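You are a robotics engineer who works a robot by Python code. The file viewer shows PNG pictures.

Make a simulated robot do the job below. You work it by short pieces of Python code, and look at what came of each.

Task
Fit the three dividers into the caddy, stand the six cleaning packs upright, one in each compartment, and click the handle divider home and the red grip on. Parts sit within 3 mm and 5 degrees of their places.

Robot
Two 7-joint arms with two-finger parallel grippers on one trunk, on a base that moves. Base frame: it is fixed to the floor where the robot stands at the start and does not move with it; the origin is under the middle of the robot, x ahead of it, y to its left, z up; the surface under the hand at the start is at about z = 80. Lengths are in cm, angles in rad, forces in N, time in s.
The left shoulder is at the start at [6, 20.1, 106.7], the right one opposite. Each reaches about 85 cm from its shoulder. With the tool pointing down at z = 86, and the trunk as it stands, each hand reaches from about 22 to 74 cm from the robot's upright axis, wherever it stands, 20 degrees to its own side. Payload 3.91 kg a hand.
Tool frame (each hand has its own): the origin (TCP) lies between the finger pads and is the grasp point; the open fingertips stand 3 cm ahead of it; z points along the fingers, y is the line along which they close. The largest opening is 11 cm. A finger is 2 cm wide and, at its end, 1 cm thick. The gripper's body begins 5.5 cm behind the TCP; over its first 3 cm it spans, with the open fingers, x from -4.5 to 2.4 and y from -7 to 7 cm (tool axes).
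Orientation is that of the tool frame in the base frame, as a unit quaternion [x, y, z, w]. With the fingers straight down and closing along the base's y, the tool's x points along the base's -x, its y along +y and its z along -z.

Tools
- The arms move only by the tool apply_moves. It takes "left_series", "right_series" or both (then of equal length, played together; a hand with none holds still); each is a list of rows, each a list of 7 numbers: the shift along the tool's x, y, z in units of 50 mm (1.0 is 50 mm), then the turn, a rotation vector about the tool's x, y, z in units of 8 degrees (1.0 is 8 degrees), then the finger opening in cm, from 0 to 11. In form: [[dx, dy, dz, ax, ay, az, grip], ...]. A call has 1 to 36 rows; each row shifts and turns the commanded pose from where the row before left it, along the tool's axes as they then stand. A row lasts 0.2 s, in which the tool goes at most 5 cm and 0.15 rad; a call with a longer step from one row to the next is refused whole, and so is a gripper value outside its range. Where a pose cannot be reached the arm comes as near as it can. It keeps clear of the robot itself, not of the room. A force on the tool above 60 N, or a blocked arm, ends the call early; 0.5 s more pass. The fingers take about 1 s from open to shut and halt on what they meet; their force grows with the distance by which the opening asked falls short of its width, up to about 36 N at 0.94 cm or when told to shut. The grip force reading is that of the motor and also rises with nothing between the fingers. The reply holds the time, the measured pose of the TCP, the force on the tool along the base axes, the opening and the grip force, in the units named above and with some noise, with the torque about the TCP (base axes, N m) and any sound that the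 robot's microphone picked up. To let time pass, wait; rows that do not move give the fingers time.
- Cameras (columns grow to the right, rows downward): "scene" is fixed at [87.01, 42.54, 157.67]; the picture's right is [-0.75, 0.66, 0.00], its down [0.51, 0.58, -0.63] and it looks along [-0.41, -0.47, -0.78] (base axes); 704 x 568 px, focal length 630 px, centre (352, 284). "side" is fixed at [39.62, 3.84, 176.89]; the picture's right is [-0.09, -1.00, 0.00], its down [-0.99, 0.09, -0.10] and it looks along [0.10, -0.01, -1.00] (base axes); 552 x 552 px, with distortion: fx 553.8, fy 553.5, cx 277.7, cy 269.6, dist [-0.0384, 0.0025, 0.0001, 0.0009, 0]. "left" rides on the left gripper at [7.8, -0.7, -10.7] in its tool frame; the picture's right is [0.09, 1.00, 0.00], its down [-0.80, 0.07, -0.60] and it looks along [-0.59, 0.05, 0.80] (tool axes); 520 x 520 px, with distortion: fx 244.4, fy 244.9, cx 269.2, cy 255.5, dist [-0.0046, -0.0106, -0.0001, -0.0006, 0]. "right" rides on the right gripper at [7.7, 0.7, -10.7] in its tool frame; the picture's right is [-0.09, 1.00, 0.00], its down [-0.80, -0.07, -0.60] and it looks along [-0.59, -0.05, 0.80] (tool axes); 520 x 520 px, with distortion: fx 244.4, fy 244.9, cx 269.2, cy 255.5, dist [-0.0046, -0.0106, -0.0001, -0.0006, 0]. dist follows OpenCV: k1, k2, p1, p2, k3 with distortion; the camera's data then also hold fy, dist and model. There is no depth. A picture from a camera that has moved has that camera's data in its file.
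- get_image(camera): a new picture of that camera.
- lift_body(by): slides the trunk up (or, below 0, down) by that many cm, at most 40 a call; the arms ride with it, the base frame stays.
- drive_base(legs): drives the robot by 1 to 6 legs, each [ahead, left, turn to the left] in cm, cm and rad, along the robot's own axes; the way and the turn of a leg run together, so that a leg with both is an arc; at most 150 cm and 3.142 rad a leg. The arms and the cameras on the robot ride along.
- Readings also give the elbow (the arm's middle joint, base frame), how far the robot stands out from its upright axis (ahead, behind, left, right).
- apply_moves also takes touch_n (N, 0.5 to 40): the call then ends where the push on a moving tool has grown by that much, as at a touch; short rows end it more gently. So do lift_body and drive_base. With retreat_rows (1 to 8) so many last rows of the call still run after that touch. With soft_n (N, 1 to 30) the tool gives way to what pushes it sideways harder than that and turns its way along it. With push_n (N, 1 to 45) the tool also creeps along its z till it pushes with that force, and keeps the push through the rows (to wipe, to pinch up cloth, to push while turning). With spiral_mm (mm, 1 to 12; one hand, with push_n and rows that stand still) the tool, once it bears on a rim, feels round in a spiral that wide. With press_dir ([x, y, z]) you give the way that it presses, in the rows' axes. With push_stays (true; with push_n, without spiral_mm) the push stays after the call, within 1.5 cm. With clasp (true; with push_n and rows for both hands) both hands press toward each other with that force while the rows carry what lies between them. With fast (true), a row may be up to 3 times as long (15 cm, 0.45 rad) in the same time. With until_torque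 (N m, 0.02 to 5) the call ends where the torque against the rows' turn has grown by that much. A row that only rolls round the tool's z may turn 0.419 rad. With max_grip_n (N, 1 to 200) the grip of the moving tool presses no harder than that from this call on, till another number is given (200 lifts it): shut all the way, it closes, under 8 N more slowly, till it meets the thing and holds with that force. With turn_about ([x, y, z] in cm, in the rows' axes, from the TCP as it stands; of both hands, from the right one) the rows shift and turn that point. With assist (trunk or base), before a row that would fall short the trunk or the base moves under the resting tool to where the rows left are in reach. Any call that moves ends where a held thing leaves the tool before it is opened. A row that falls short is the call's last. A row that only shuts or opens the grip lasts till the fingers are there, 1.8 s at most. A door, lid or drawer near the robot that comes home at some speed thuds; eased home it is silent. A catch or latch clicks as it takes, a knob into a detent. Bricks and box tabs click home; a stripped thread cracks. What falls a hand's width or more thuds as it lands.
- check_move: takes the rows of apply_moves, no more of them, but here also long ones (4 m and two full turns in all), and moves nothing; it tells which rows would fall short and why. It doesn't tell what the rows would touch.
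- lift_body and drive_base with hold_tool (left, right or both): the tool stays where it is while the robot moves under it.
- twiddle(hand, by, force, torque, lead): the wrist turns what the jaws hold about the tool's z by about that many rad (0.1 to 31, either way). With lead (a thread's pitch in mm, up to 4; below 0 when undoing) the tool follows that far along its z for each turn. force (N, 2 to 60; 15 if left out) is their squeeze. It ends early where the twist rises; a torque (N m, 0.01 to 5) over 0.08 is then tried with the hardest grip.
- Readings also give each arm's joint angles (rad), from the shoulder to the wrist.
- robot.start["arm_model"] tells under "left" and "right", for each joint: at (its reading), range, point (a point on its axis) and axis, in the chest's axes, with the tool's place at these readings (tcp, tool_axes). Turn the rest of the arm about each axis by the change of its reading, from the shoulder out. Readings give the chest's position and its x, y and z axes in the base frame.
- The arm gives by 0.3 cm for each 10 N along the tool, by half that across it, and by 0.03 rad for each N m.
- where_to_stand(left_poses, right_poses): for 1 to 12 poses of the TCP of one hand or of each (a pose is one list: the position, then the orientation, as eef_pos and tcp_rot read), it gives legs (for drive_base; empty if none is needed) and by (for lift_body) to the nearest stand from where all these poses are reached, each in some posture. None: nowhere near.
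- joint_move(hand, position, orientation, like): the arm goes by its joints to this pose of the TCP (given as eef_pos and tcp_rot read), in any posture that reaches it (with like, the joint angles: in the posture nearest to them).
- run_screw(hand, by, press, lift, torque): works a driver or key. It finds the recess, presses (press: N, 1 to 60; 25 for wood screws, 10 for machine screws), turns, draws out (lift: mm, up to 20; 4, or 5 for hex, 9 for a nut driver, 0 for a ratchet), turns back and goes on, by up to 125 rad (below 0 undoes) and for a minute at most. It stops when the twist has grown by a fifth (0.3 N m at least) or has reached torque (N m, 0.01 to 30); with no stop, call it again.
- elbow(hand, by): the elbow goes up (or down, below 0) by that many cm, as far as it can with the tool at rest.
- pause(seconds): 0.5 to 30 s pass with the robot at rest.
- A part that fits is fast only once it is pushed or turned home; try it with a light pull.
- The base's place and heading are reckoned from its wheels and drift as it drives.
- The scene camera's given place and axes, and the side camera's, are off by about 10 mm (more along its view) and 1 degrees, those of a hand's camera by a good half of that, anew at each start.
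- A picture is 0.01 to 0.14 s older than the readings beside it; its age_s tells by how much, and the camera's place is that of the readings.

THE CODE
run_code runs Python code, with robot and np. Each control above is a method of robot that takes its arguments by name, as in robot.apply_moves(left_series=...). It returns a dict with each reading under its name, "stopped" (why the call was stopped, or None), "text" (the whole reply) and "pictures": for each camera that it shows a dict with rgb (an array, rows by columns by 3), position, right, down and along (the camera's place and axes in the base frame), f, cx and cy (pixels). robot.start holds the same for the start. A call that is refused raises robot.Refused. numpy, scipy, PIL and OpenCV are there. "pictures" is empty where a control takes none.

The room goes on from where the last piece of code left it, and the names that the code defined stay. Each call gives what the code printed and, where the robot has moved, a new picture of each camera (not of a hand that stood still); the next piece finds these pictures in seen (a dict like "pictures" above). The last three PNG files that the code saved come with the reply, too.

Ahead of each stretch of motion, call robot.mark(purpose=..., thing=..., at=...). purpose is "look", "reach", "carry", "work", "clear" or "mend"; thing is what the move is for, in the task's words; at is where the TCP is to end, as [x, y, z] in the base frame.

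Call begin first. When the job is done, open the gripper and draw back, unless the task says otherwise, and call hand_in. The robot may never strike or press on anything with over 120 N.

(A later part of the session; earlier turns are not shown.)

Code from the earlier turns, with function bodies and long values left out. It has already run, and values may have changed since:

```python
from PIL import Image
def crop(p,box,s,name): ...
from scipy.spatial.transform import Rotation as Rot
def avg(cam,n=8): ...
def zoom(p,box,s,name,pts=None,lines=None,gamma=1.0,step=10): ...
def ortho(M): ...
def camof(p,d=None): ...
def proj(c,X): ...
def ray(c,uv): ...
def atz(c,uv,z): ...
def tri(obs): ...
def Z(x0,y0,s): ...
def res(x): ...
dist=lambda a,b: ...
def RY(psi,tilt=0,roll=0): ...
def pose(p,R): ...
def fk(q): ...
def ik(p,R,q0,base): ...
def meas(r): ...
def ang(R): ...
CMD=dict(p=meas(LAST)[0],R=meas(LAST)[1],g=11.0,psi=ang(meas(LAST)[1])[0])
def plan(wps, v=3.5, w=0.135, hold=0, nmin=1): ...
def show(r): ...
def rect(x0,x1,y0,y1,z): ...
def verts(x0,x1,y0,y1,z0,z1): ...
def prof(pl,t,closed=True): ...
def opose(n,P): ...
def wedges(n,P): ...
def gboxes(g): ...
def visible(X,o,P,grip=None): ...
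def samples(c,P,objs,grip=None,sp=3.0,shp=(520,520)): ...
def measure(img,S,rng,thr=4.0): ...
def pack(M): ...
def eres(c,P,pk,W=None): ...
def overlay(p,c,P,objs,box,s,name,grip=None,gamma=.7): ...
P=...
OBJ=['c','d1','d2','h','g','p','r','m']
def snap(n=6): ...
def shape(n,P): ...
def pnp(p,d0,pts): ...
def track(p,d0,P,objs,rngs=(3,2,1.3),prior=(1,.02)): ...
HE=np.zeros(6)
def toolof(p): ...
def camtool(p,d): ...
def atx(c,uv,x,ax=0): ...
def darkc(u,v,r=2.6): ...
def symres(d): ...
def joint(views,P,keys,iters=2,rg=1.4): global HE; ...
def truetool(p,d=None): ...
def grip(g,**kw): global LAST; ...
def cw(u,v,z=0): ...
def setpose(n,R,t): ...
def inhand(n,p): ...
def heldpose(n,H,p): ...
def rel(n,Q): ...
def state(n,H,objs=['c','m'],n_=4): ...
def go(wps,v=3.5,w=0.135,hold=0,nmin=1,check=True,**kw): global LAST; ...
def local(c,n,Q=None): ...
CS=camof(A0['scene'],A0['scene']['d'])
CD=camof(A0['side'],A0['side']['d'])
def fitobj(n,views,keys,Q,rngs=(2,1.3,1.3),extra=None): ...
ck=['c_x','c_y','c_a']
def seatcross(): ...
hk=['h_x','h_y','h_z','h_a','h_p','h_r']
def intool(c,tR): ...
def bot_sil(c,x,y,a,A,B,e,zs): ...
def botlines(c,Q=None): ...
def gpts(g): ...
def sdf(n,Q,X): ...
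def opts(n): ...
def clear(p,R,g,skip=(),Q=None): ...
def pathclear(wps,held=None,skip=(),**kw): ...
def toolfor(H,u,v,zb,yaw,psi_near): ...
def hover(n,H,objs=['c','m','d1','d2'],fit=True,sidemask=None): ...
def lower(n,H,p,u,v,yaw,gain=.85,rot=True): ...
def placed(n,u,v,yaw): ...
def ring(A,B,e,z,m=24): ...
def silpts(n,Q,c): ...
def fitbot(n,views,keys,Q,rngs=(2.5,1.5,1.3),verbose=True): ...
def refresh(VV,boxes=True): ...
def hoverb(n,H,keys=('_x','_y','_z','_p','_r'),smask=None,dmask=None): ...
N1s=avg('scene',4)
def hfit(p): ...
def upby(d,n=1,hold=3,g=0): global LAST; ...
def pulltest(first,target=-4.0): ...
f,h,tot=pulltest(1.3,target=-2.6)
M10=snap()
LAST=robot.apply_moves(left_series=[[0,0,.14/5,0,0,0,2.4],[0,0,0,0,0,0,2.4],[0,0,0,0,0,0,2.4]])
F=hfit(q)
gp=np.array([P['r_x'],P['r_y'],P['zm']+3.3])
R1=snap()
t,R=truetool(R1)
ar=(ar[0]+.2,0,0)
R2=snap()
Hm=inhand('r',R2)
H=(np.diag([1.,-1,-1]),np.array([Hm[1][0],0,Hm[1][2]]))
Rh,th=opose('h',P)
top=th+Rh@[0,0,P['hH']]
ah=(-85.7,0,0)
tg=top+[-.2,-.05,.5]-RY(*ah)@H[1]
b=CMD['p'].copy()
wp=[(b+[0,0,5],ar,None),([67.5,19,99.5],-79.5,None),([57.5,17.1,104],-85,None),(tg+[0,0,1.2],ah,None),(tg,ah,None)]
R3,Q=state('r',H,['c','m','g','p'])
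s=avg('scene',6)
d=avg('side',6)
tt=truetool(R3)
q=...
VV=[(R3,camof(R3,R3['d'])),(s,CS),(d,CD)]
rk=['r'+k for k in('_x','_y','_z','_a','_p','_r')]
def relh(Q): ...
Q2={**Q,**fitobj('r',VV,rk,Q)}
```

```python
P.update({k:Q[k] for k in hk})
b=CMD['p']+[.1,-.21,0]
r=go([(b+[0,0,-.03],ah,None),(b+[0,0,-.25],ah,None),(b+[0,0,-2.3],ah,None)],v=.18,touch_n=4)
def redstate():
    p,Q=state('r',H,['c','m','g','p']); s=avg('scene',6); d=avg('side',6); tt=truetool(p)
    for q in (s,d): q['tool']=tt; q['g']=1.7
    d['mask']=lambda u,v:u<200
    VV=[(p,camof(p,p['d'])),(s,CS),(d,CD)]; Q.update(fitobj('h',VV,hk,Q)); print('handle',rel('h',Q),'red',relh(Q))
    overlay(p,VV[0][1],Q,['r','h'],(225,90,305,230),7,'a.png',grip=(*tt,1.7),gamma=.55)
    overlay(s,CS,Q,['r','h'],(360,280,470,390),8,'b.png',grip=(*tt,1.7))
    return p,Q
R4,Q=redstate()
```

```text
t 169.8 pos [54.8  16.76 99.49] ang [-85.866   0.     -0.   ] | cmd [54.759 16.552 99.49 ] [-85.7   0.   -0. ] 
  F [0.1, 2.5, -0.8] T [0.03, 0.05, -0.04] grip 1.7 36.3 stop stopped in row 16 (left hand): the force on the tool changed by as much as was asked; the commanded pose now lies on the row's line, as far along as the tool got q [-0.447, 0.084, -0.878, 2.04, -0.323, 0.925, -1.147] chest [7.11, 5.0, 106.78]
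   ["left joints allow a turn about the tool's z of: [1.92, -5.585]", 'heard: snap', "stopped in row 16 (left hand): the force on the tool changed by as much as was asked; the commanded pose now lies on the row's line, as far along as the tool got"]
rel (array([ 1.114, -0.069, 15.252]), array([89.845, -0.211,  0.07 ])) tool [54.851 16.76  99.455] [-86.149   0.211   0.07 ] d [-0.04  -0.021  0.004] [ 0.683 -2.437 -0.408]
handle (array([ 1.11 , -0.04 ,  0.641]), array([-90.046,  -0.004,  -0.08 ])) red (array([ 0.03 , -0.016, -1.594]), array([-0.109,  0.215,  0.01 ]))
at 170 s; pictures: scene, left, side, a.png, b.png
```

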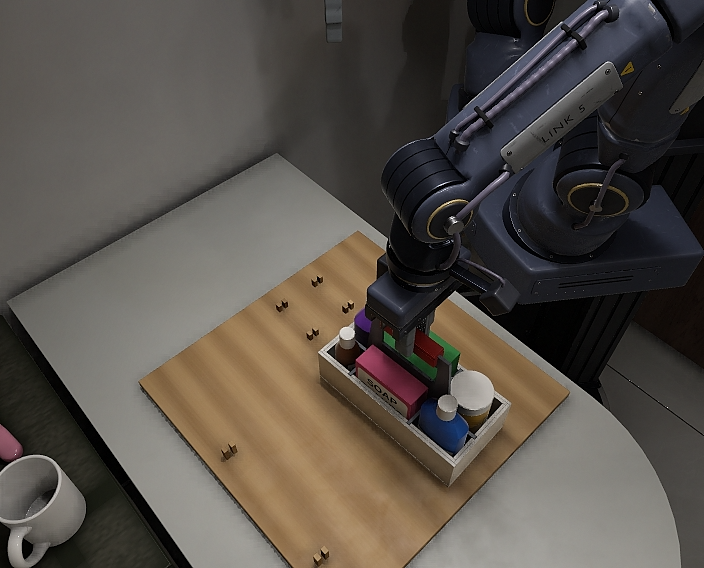

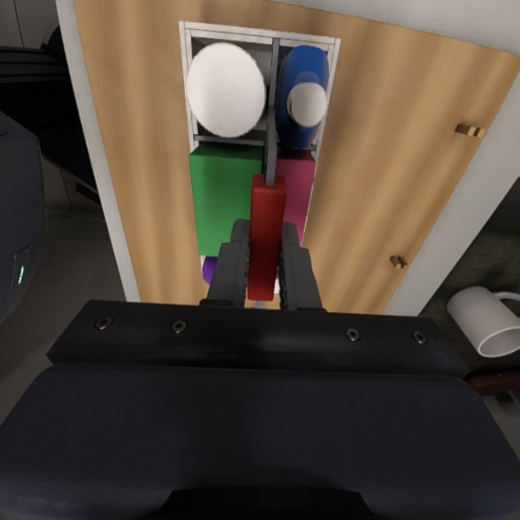

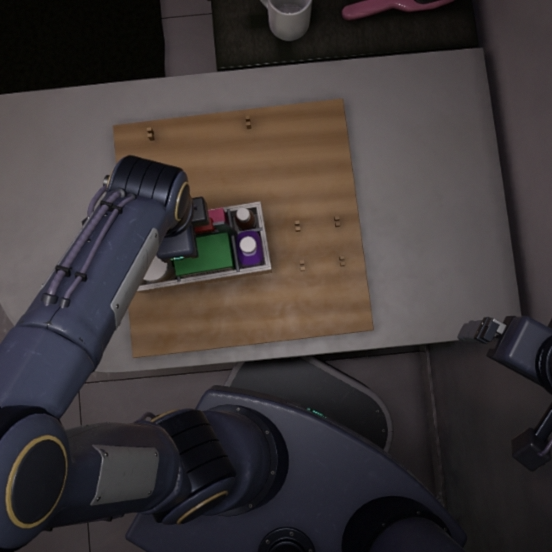

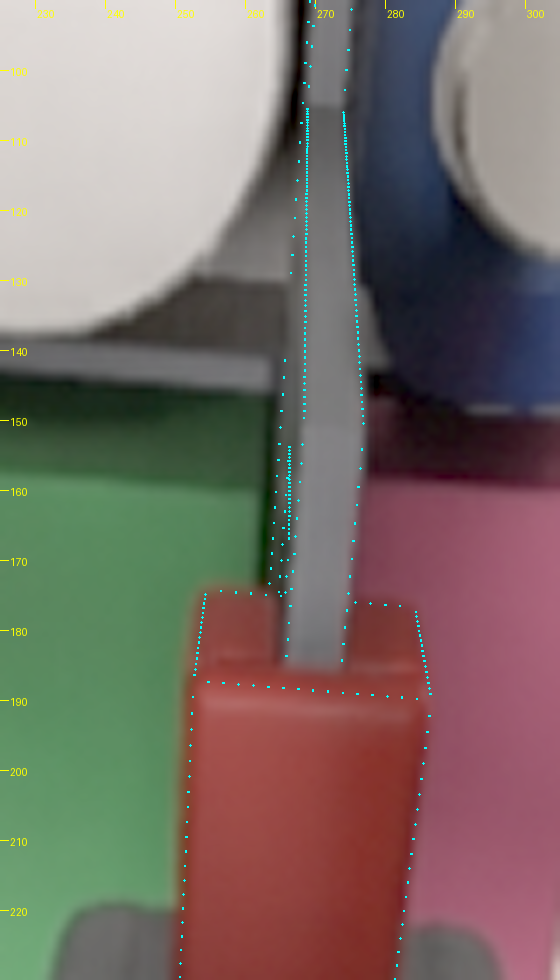

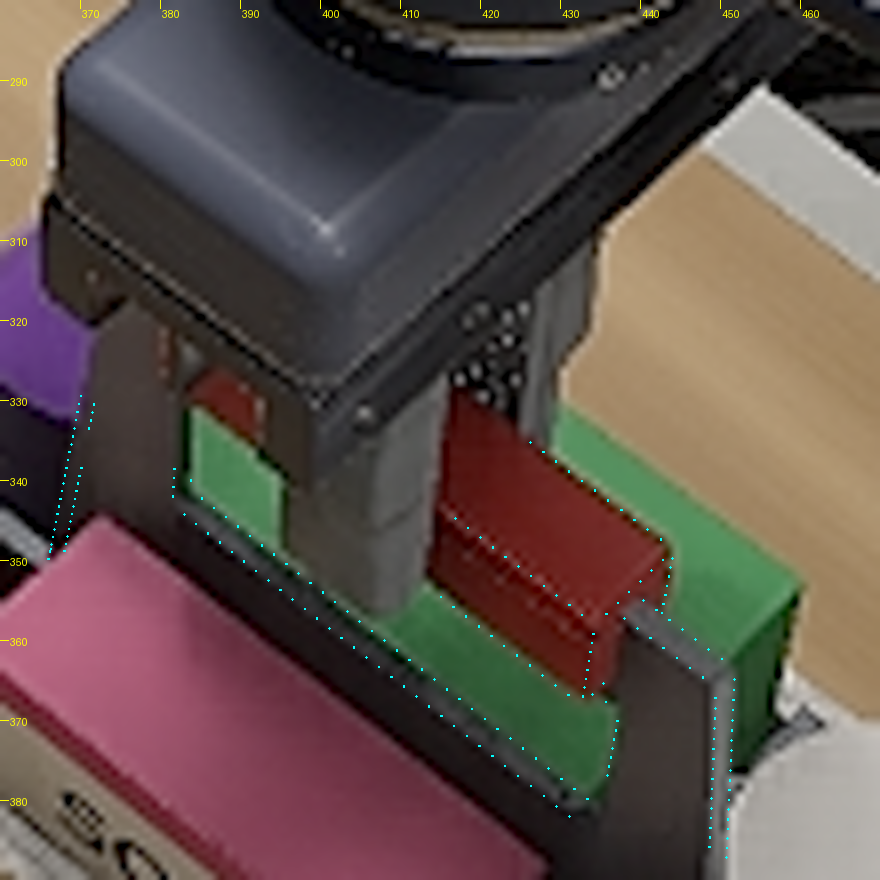

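```python
robot.mark(purpose='work',thing='red grip',at=[54.85,16.76,99.45])
LAST=robot.apply_moves(left_series=[[0]*7]*4,push_n=20); show(LAST)
q,Q=state('r',H,['c','m','g','p'])
f0=LAST['left_ft_force'][2]
f,h=upby(f0/31,3)
for i in range(4):
    if h or f<-1.8: break
    f,h=upby(float(np.clip((f+2.5)/33,.04,.2)))
R5,Q=redstate()
```

```text
t 170.8 pos [54.8  16.75 99.49] ang [-85.866   0.078  -0.084] | cmd [54.759 16.552 99.49 ] [-85.7   0.   -0. ] 
  F [-2.2, 4.2, 20.0] T [0.05, 0.16, -0.01] grip 1.7 36.6 stop None q [-0.44, 0.093, -0.876, 2.035, -0.314, 0.922, -1.154] chest [7.12, 4.97, 106.79]
   ['left_mean force: [-1.8, 4.05, 17.86]', "left joints allow a turn about the tool's z of: [1.92, -5.585]"]
rel (array([ 1.123, -0.069, 15.249]), array([89.873, -0.227,  0.022])) tool [54.857 16.759 99.452] [-86.121   0.227   0.022] d [-0.046 -0.027  0.002] [ 0.49  -2.468 -0.554]
up 0.65 F [-0.14, 3.32, 2.34] z 99.43  ['heard: pop'] None
rel (array([ 1.108, -0.134, 15.249]), array([89.871, -0.313, -0.034])) tool [54.844 16.688 99.453] [-86.123   0.313  -0.034] d [-0.002 -0.053  0.08 ] [ 0.032 -2.324 -0.857]
handle (array([ 1.118, -0.101,  0.634]), array([-90.021,   0.075,  -0.021])) red (array([ 0.014, -0.015, -1.59 ]), array([-0.108,  0.238,  0.055]))
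at 172 s; pictures: scene, side, a.png, b.png
```

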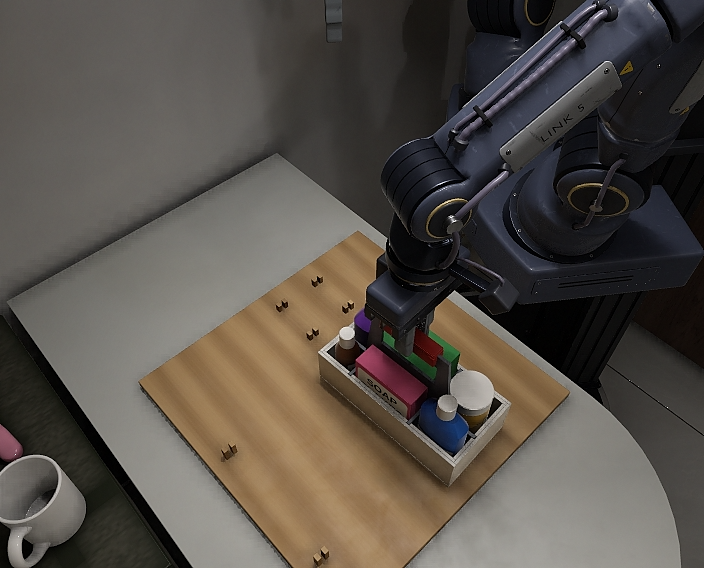

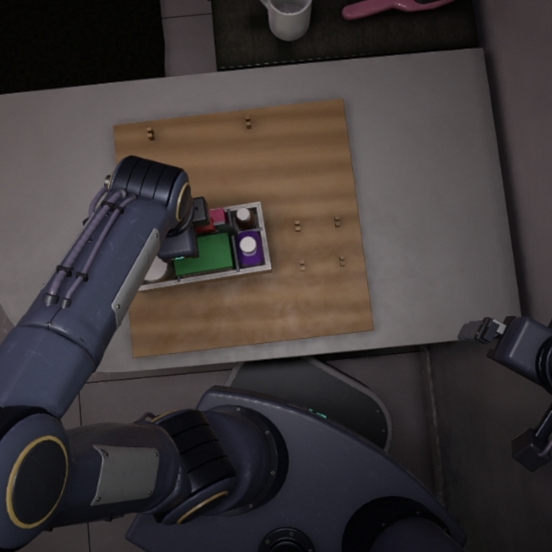

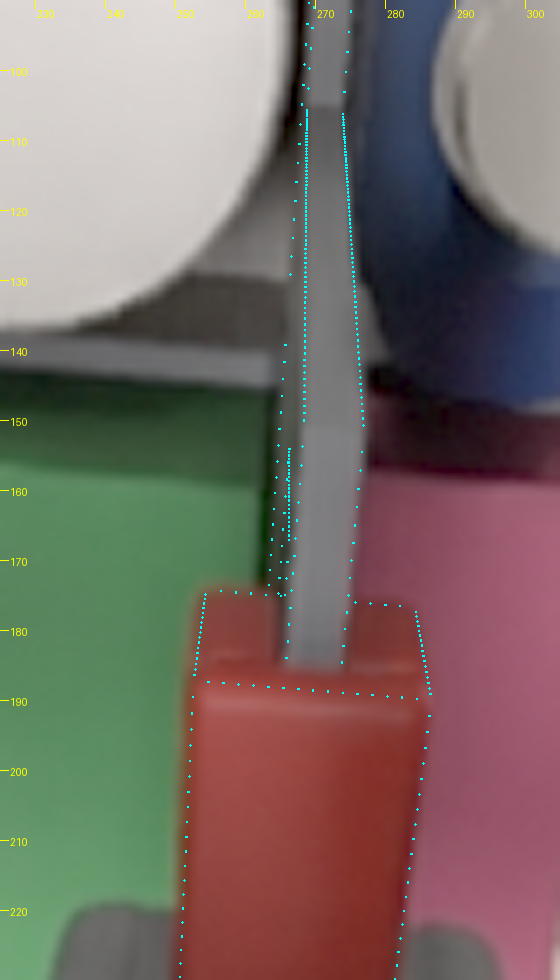

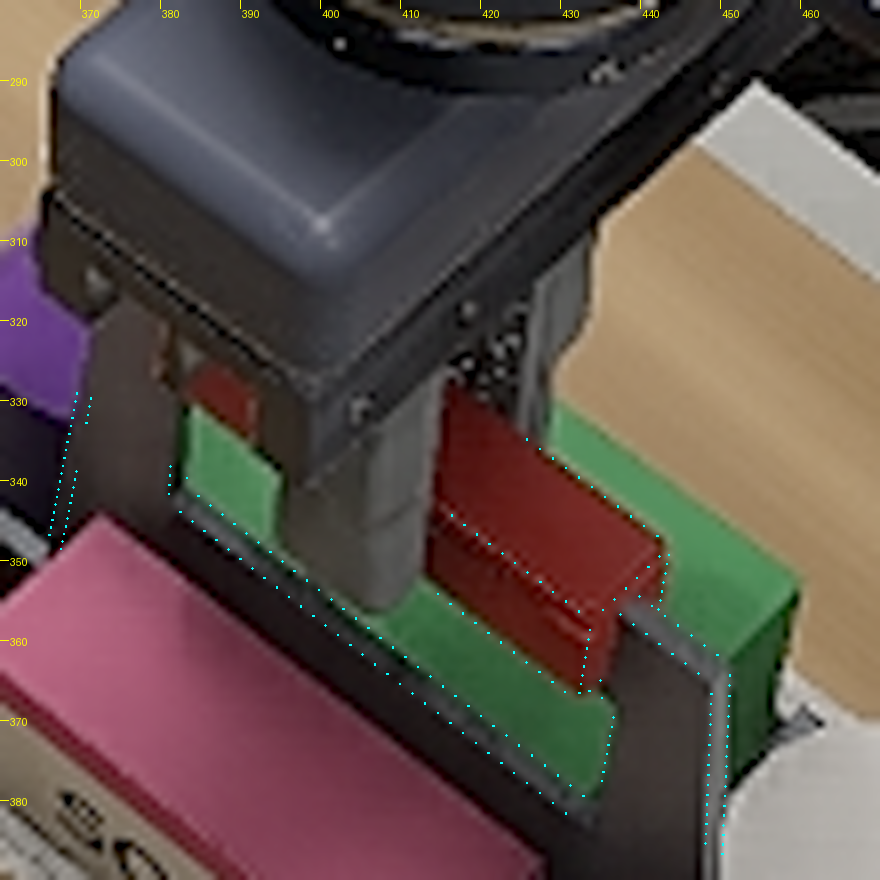

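```python
s2_=avg('scene',10); d2_=avg('side',10); tt=truetool(R5)
for q in (s2_,d2_): q['tool']=tt; q['g']=1.7
d2_['mask']=lambda u,v:u<205; d['mask']=d2_['mask']
print('before',fitobj('c',[(s,CS),(d,CD)],ck,P)); print('now   ',fitobj('c',[(s2_,CS),(d2_,CD)],ck,P))
for q in (R4,R5):
    for objs in (['c'],['m']):
        dd=track(q,q['d'],{**P,**q['over']},objs,prior=(.1,.0005)); print(objs,truetool(q,dd)[0])
a_=Image.new('RGB',(1200,640))
for i,q in enumerate((R4,R5)):
    zoom(q,(262,24,292,56),20,'t.png'); a_.paste(Image.open('t.png'),(600*i,0))
import os; os.remove('t.png'); a_.save('a.png')
```

```text
before {'c_x': 53.773803912029784, 'c_y': 16.553815197552648, 'c_a': 3.953422471188173}
now    {'c_x': 53.77874854381702, 'c_y': 16.542938563060773, 'c_a': 3.9701039943945355}
['c'] [54.844 16.764 99.43 ]
['m'] [54.852 16.733 99.539]
['c'] [54.836 16.691 99.426]
['m'] [54.849 16.653 99.533]
at 172 s; pictures: a.png
```

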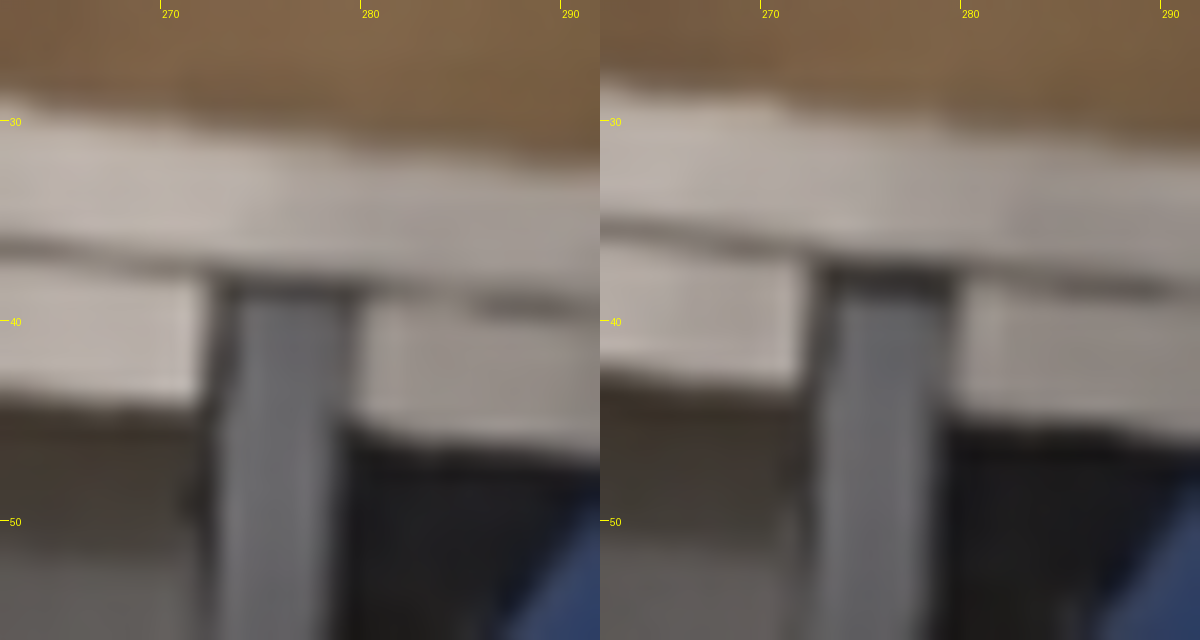

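```python
P.update(fitobj('c',[(s2_,CS),(d2_,CD)],ck,P)); seatcross(); P.update({k:Q[k] for k in hk})
print('seat was',rel('h',{**P,**setpose('h',opose('h',P)[0],opose('h',P)[1]+[0,.061,0])}))
HH=inhand('h',R5)
CMD['p'][2]=99.45; b=CMD['p'].copy()
robot.mark(purpose='mend',thing='handle divider',at=[54.85,16.76,99.45])
r=go([(b+[0,.17,.25],ah,None),(b+[0,.17,1.6],ah,None),(b+[0,.17,.4],ah,None)],v=.3,hold=3,check=False)
def hstate():
    p,Q=state('h',HH,['c','m','g','p']); s=avg('scene',6); d=avg('side',6); tt=truetool(p); Q.update(heldpose('r',H,p))
    for q in (s,d): q['tool']=tt; q['g']=p['g']
    d['mask']=lambda u,v:u<200
    Q.update(fitobj('h',[(p,camof(p,p['d'])),(s,CS),(d,CD)],hk,Q)); print('handle',rel('h',Q),'red',relh(Q)); return p,Q
R6,Q=hstate()
```

```text
seat was (array([1.089, 0.007, 0.634]), array([-89.985,   0.075,  -0.021]))
t 175.1 pos [54.86 16.71 99.9 ] ang [-85.866  -0.006  -0.162] | cmd [54.759 16.722 99.85 ] [-85.7   0.   -0. ] 
  F [0.1, -0.1, -0.4] T [-0.03, 0.01, 0.01] grip 1.7 35.6 stop None q [-0.445, 0.072, -0.869, 2.035, -0.33, 0.937, -1.138] chest [7.01, 4.92, 106.67]
   ['left_mean force: [-0.42, 0.25, -1.04]', "left joints allow a turn about the tool's z of: [1.745, -5.585]"]
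rel (array([ 1.149, -0.033,  0.968]), array([-89.936,  -0.139,   0.045])) tool [54.882 16.778 99.786] [-86.073   0.1    -0.101] d [-0.121 -0.115 -0.019] [-1.216 -0.408 -1.503]
handle (array([1.131, 0.036, 0.966]), array([-89.979,   0.069,  -0.005])) red (array([ 0.03 , -0.01 , -1.589]), array([-0.064,  0.03 ,  0.106]))
at 175 s; pictures: scene, left, side
```

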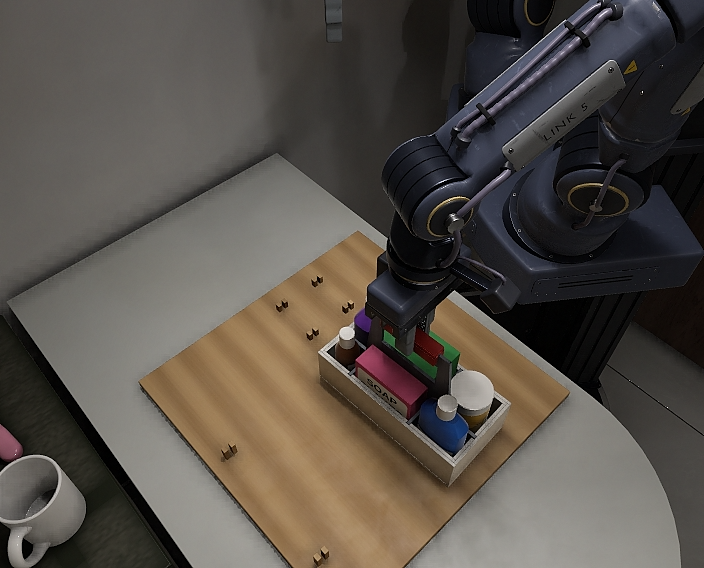

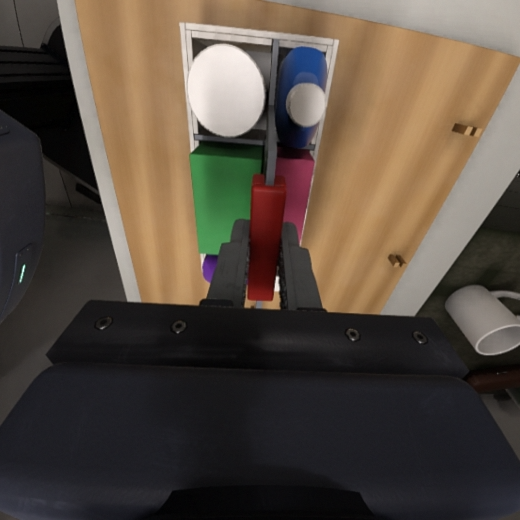

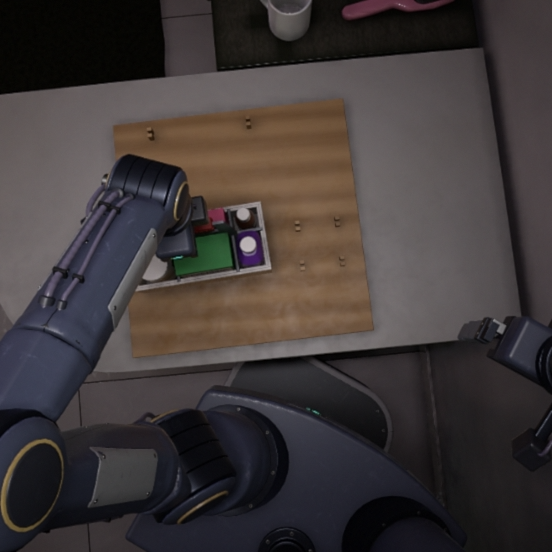

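```python
robot.mark(purpose='work',thing='handle divider',at=[54.88,16.78,99.45])
LAST=robot.apply_moves(left_series=[[0]*7]*5,push_n=20); show(LAST)
R7,Q=hstate()
```

```text
t 176.3 pos [54.84 16.86 99.37] ang [-85.866  -0.006  -0.162] | cmd [54.759 16.722 99.85 ] [-85.7   0.   -0. ] 
  F [-2.6, -0.1, 19.8] T [-0.04, 0.14, 0.06] grip 1.7 35.6 stop None q [-0.431, 0.091, -0.869, 2.035, -0.314, 0.92, -1.155] chest [6.98, 4.81, 106.64]
   ['left_mean force: [-2.25, -0.34, 14.95]', "left joints allow a turn about the tool's z of: [1.745, -5.585]", 'heard: snap']
rel (array([ 1.114, -0.076,  0.609]), array([-89.846,  -0.229,   0.048])) tool [54.847 16.761 99.427] [-85.983   0.009  -0.104] d [-0.045 -0.001  0.004] [-1.677 -1.393  0.899]
handle (array([1.093, 0.006, 0.587]), array([-89.84 ,   0.102,  -0.035])) red (array([ 0.011, -0.016, -1.569]), array([-0.114, -0.093,  0.139]))
at 176 s; pictures: scene, left, side
```

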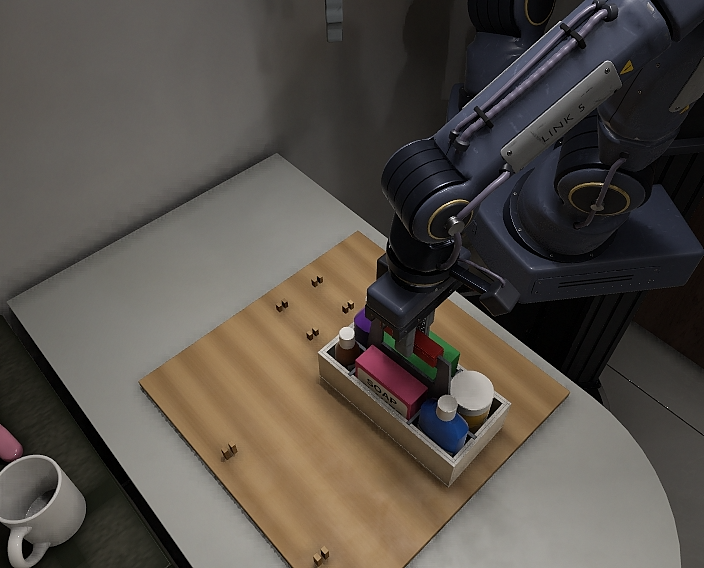

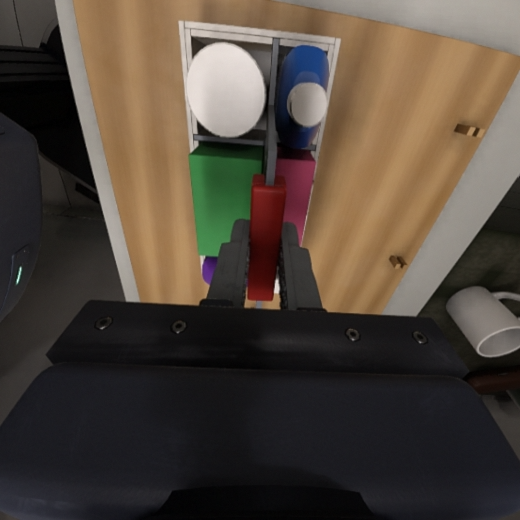

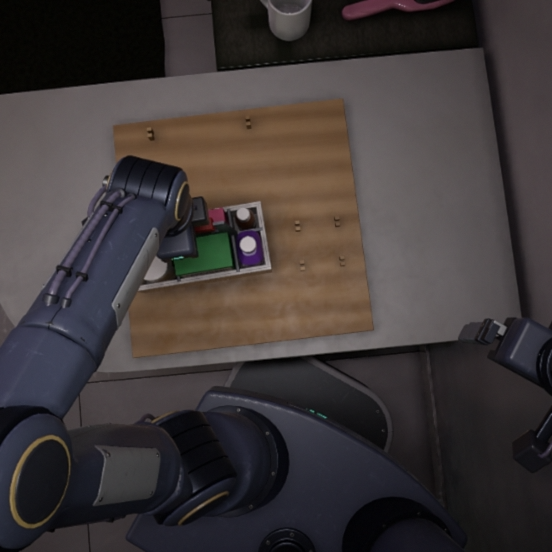

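```python
f,h=upby(.55,5)
for i in range(5):
    Fm=LAST['left_mean force']
    if h or f<-2.0 or np.hypot(Fm[0],Fm[1])>3.2: break
    f,h=upby(float(np.clip((f+2.6)/34,.04,.2)),2)
R8,Q=hstate()
```

```text
up 0.55 F [-0.1, 0.38, 4.5] z 99.37  [] None
up 0.2 F [-0.31, -1.38, -1.07] z 99.37  [] None
up 0.04 F [-0.76, -1.7, -1.12] z 99.37  [] None
up 0.04 F [-0.14, 0.04, -0.48] z 99.6  ['heard: pop'] None
rel (array([ 1.141, -0.044,  0.734]), array([-89.902,  -0.186,   0.062])) tool [54.868 16.78  99.552] [-86.039   0.053  -0.117] d [-0.061  0.049  0.065] [-2.142  0.614  0.053]
handle (array([1.127, 0.029, 0.671]), array([-89.933,  -0.042,   0.   ])) red (array([ 0.051, -0.018, -1.528]), array([-0.077,  0.095,  0.117]))
at 181 s; pictures: scene, side
```

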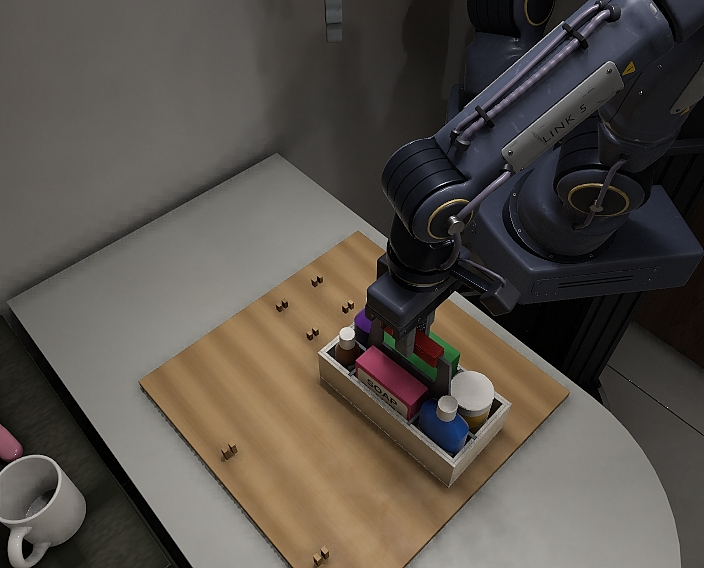

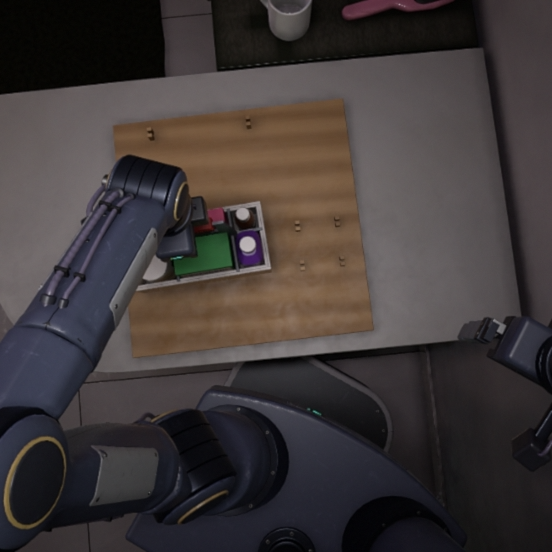

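```python
s3_=avg('scene',16)
def edgeoff(img,c,a,b,rng=2):
    S=[]
    for s_ in np.linspace(0,1,12):
        X=a+s_*(b-a); uv=proj(c,X)[0]; tv=proj(c,X+(b-a)*.01)[0]-uv; tv/=np.linalg.norm(tv); S.append(('h',0,s_,uv,np.array([-tv[1],tv[0]])))
    M=measure(img,S,rng); dz=proj(c,a+[0,0,1])[0]-proj(c,a)[0]
    return np.median([((m[3]-proj(c,a+m[2]*(b-a))[0])@m[4])/(dz@m[4]) for m in M]) if M else np.nan
Rh,th=opose('h',P); W=lambda *x:th+Rh@np.array(x)
ED={'top back':(W(-5.5,-.2,P['hH']),W(-4.4,-.2,P['hH'])),'top front':(W(-5.5,.2,P['hH']),W(-4.4,.2,P['hH'])),'sill back':(W(-4,-.2,P['hw0']),W(-1.2,-.2,P['hw0'])),'sill front':(W(-4,.2,P['hw0']),W(-1.2,.2,P['hw0'])),'sill back2':(W(2.3,-.2,P['hw0']),W(3.9,-.2,P['hw0']))}
for k,(a,b) in ED.items(): print(k,[round(float(edgeoff(q['rgb'],CS,a,b,1.3)),3) for q in (N1s,s,s2_,s3_)],'(on catch, seated, popped+pressed, now)')
a_=Image.new('RGB',(1200,1000))
for i,q in enumerate((R7,R8)):
    zoom(q,(258,140,288,190),20,'t.png'); a_.paste(Image.open('t.png'),(600*i,0))
a_.save('a.png')
df=np.clip(128+4*(R8['rgb'].astype(float)*R7['rgb'].mean()/R8['rgb'].mean()-R7['rgb']),0,255).astype(np.uint8); zoom(dict(rgb=df),(200,15,340,215),6,'b.png')
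os.remove('t.png')
```

```text
top back [0.109, -0.022, 0.0, -0.022] (on catch, seated, popped+pressed, now)
top front [0.066, -0.022, -0.022, -0.044] (on catch, seated, popped+pressed, now)
sill back [0.151, 0.025, 0.025, -0.025] (on catch, seated, popped+pressed, now)
sill front [0.101, 0.025, 0.025, 0.0] (on catch, seated, popped+pressed, now)
sill back2 [0.209, 0.052, 0.026, 0.0] (on catch, seated, popped+pressed, now)
at 181 s; pictures: a.png, b.png
```

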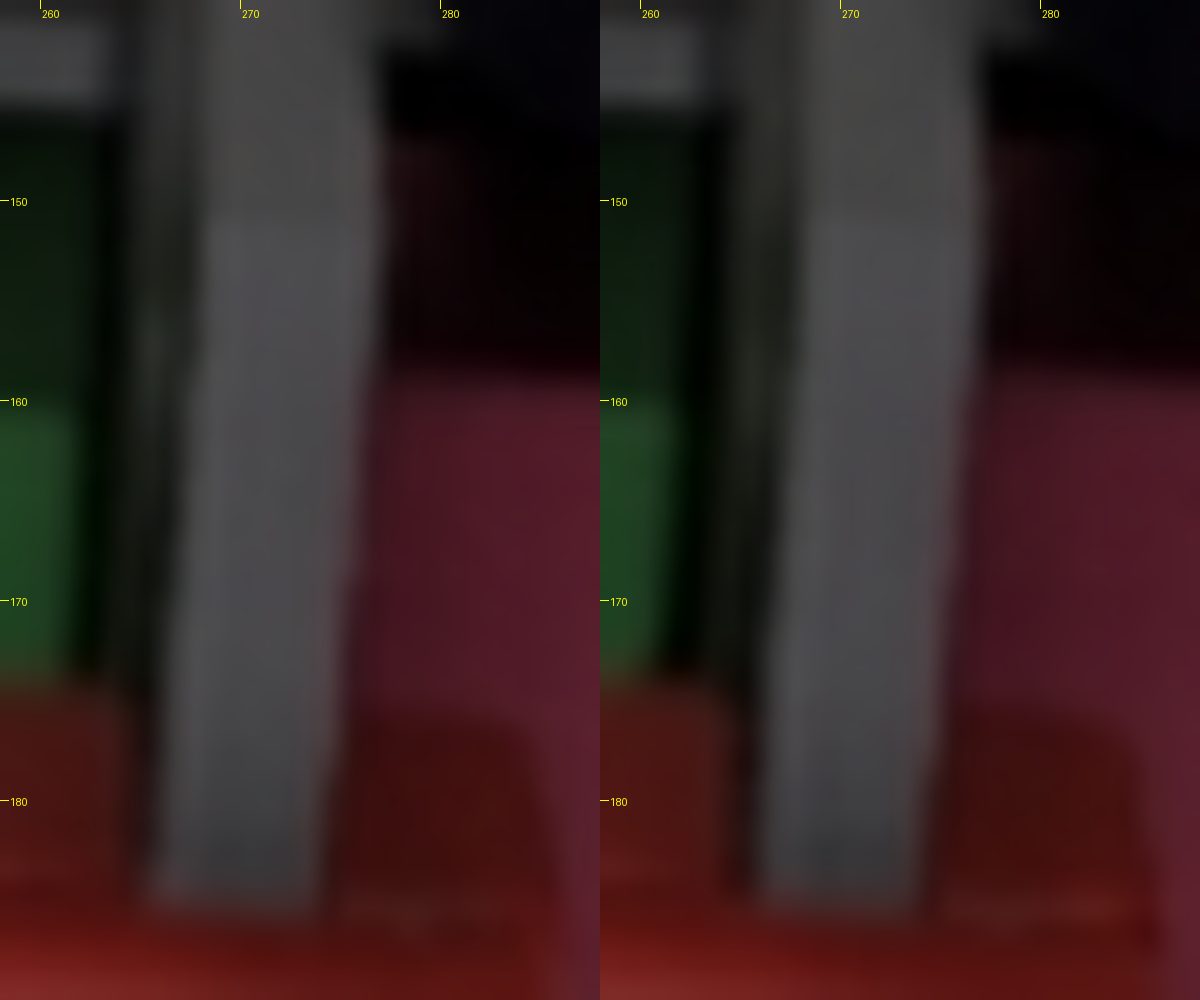

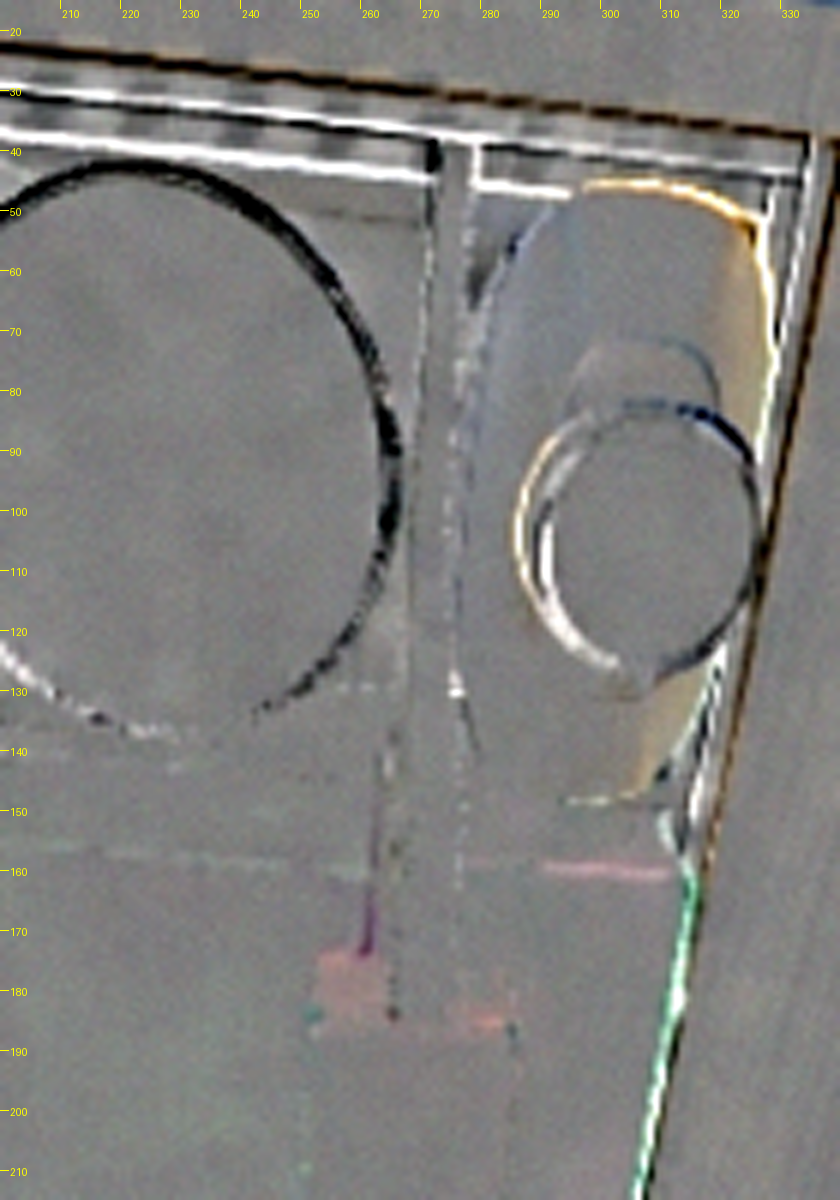

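```python
CMD['p'][2]=99.57; b=CMD['p'].copy()
robot.mark(purpose='mend',thing='red grip',at=[54.87,16.78,100.7])
r=go([(b+[0,0,1.15],ah,None)],v=.3,hold=3,check=False)
R9,Q=state('r',H,['c','m','g','p']); s4_=avg('scene',8)
for k,(a,b_) in ED.items(): print(k,round(float(edgeoff(s4_['rgb'],CS,a,b_,1.3)),3))
zoom(s4_,(330,270,500,460),6,'a.png',gamma=.7)
```

```text
t 183.2 pos [ 55.06  16.72 100.75] ang [-85.866   0.078  -0.084] | cmd [ 54.759  16.722 100.72 ] [-85.7   0.   -0. ] 
  F [-0.2, 0.2, -1.4] T [-0.01, 0.04, 0.02] grip 1.7 36.0 stop None q [-0.454, 0.047, -0.853, 2.018, -0.349, 0.981, -1.117] chest [7.27, 4.89, 106.68]
   ['left_mean force: [-0.53, -0.12, -1.2]', "left joints allow a turn about the tool's z of: [1.92, -5.585]"]
rel (array([ 1.136, -0.098, 16.605]), array([90.028, -0.114, -0.073])) tool [ 54.903  16.692 100.808] [-86.002   0.114  -0.073] d [-0.21   0.015  0.071] [-2.647  0.036 -0.841]
top back -0.196
top front nan
sill back nan
sill front nan
sill back2 nan
at 183 s; pictures: scene, left, side, a.png
```

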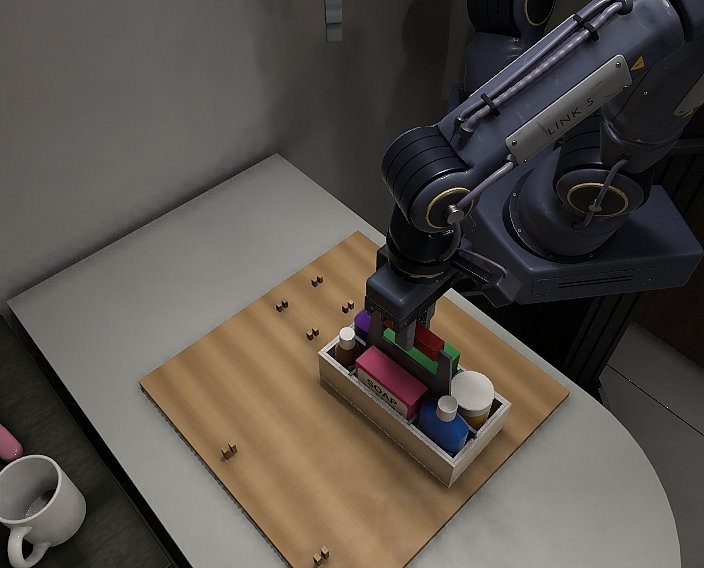

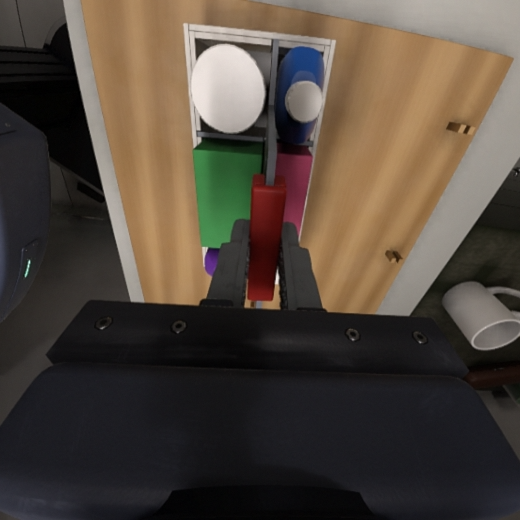

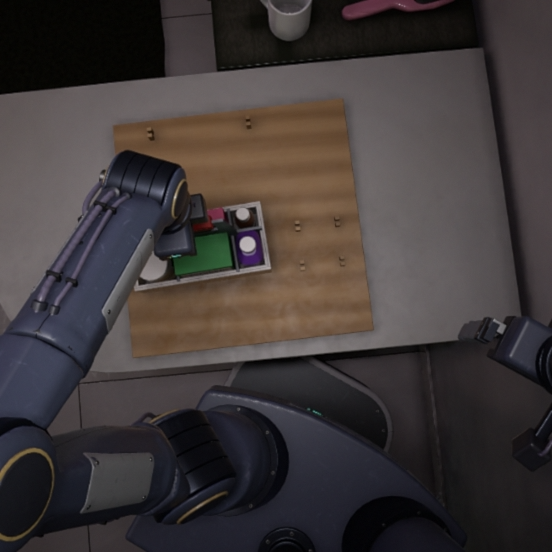

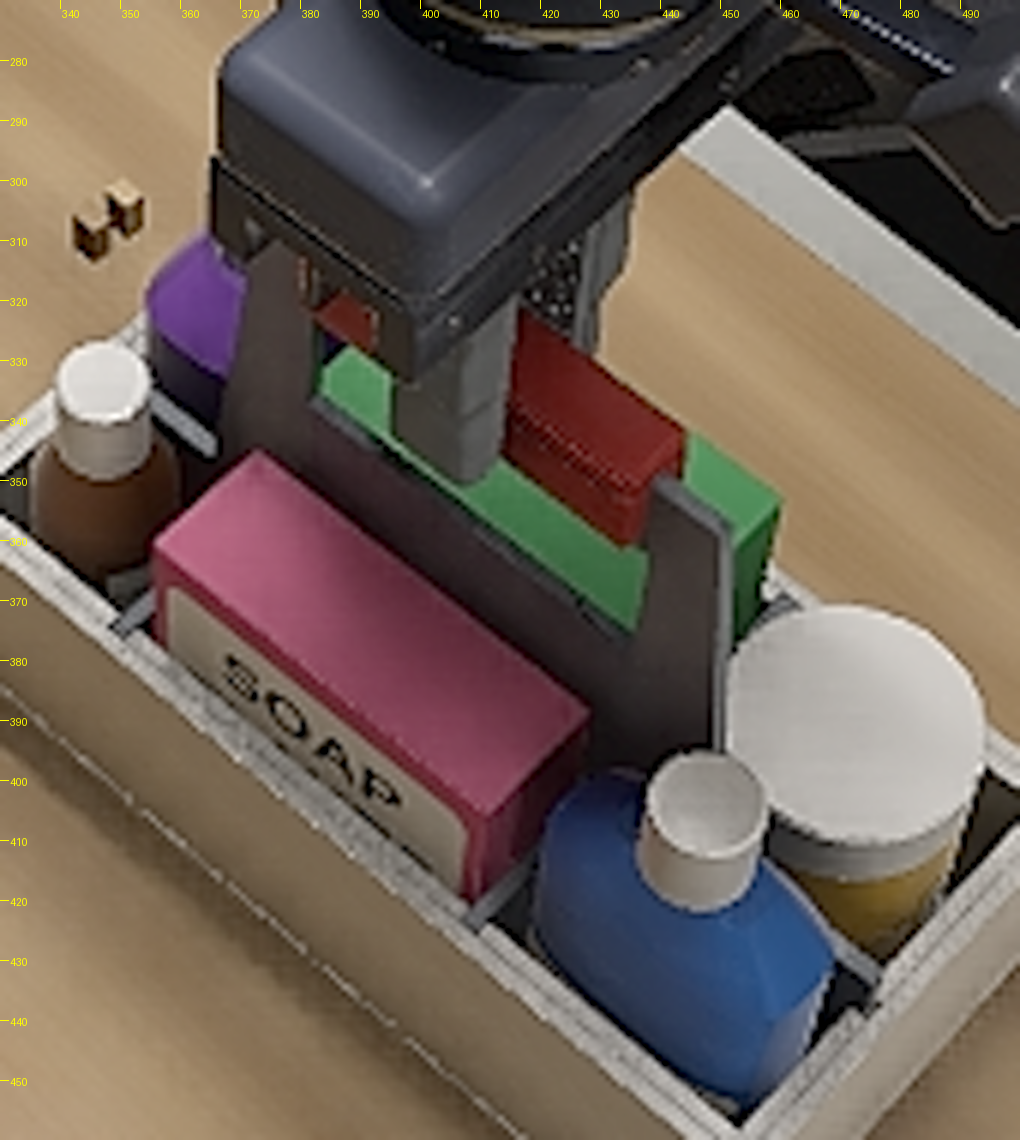

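```python
robot.mark(purpose='work',thing='handle divider',at=[54.87,16.78,99.45])
r=go([(b+[-.03,-.02,.1],ah,None)],v=.3,check=False)
LAST=robot.apply_moves(left_series=[[0]*7]*7,push_n=35); show(LAST)
R10,Q=hstate()
```

```text
t 184.7 pos [54.91 16.81 99.81] ang [-85.866   0.078  -0.084] | cmd [54.729 16.702 99.67 ] [-85.7   0.   -0. ] 
  F [-0.3, -0.6, -1.3] T [-0.02, -0.02, -0.01] grip 1.7 35.9 stop None q [-0.436, 0.073, -0.86, 2.035, -0.33, 0.935, -1.138] chest [7.27, 4.89, 106.68]
   ["left joints allow a turn about the tool's z of: [1.745, -5.585]"]
t 186.5 pos [54.92 16.73 99.47] ang [-85.95   -0.011  -0.324] | cmd [54.729 16.702 99.67 ] [-85.7   0.   -0. ] 
  F [-1.9, 2.3, 30.5] T [0.03, 0.11, 0.0] grip 1.7 35.7 stop None q [-0.422, 0.091, -0.86, 2.035, -0.316, 0.918, -1.155] chest [7.01, 4.94, 106.87]
   ['left_mean force: [-1.73, 2.84, 26.44]', "left joints allow a turn about the tool's z of: [1.745, -5.585]", 'heard: snap']
rel (array([ 1.163, -0.072,  0.608]), array([-89.85 ,  -0.232,   0.211])) tool [54.844 16.765 99.425] [-85.987   0.006  -0.267] d [-0.119  0.063  0.131] [-2.316 -1.287  0.021]
handle (array([ 1.105, -0.008,  0.544]), array([-89.898,  -0.055,  -0.013])) red (array([ 0.033, -0.015, -1.527]), array([-0.059,  0.062,  0.28 ]))
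at 187 s; pictures: scene, left, side
```

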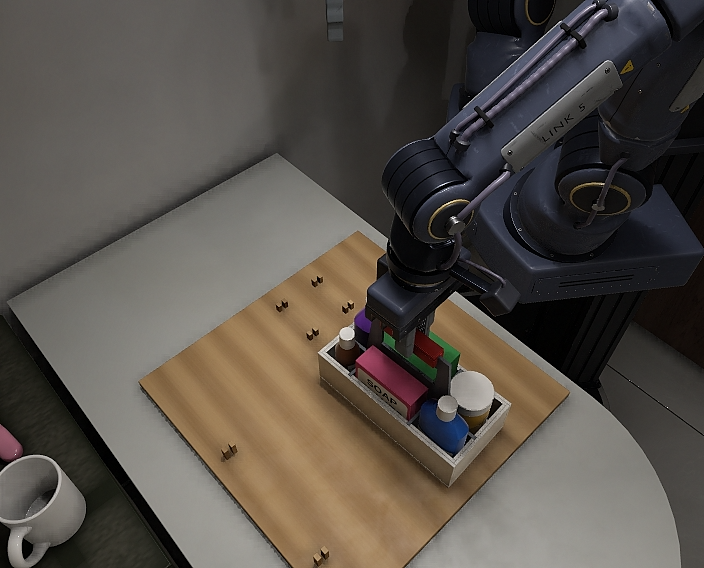

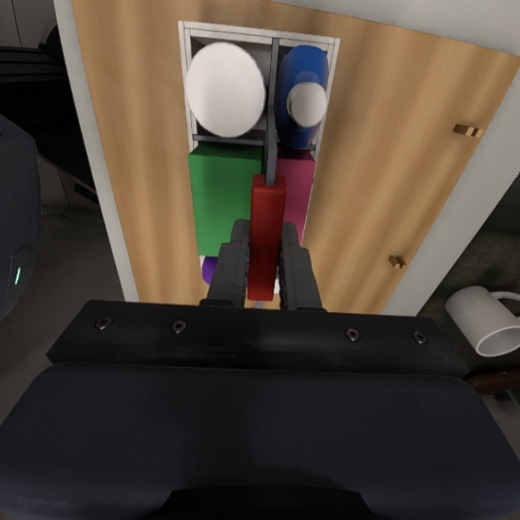

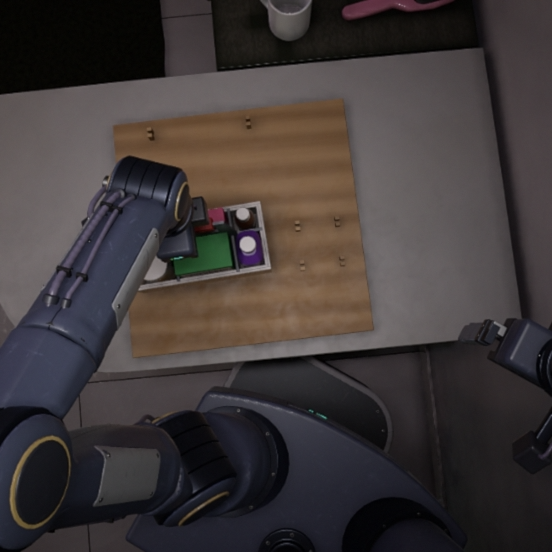

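```python
LAST=robot.apply_moves(left_series=[[.03/25,0,-.55/25,0,0,0,0]]*5+[[0]*7]*2); show(LAST)
assert 'heard' not in LAST['text']
LAST=robot.apply_moves(left_series=[[0]*7]*5,max_grip_n=1.5); show(LAST)
```

```text
t 188.0 pos [54.93 16.73 99.47] ang [-85.949   0.072  -0.246] | cmd [54.729 16.702 99.67 ] [-85.7   0.   -0. ] 
  F [-3.2, 0.6, 15.4] T [0.01, 0.04, 0.03] grip 1.7 36.1 stop None q [-0.421, 0.087, -0.857, 2.037, -0.319, 0.92, -1.152] chest [6.98, 4.92, 106.59]
   ['left_mean force: [-1.61, 1.26, 16.49]', "left joints allow a turn about the tool's z of: [1.745, -5.585]"]
t 189.1 pos [54.92 16.73 99.09] ang [-85.866   0.072  -0.246] | cmd [54.729 16.702 99.67 ] [-85.7   0.   -0. ] 
  F [-0.4, -1.3, 4.5] T [-0.04, 0.0, 0.06] grip 1.8 3.3 stop None q [-0.415, 0.094, -0.859, 2.044, -0.312, 0.904, -1.159] chest [7.11, 4.94, 106.71]
   ['left_mean force: [-1.03, 0.25, 9.43]', "left joints allow a turn about the tool's z of: [1.745, -5.585]"]
at 189 s; pictures: scene, left, side
```

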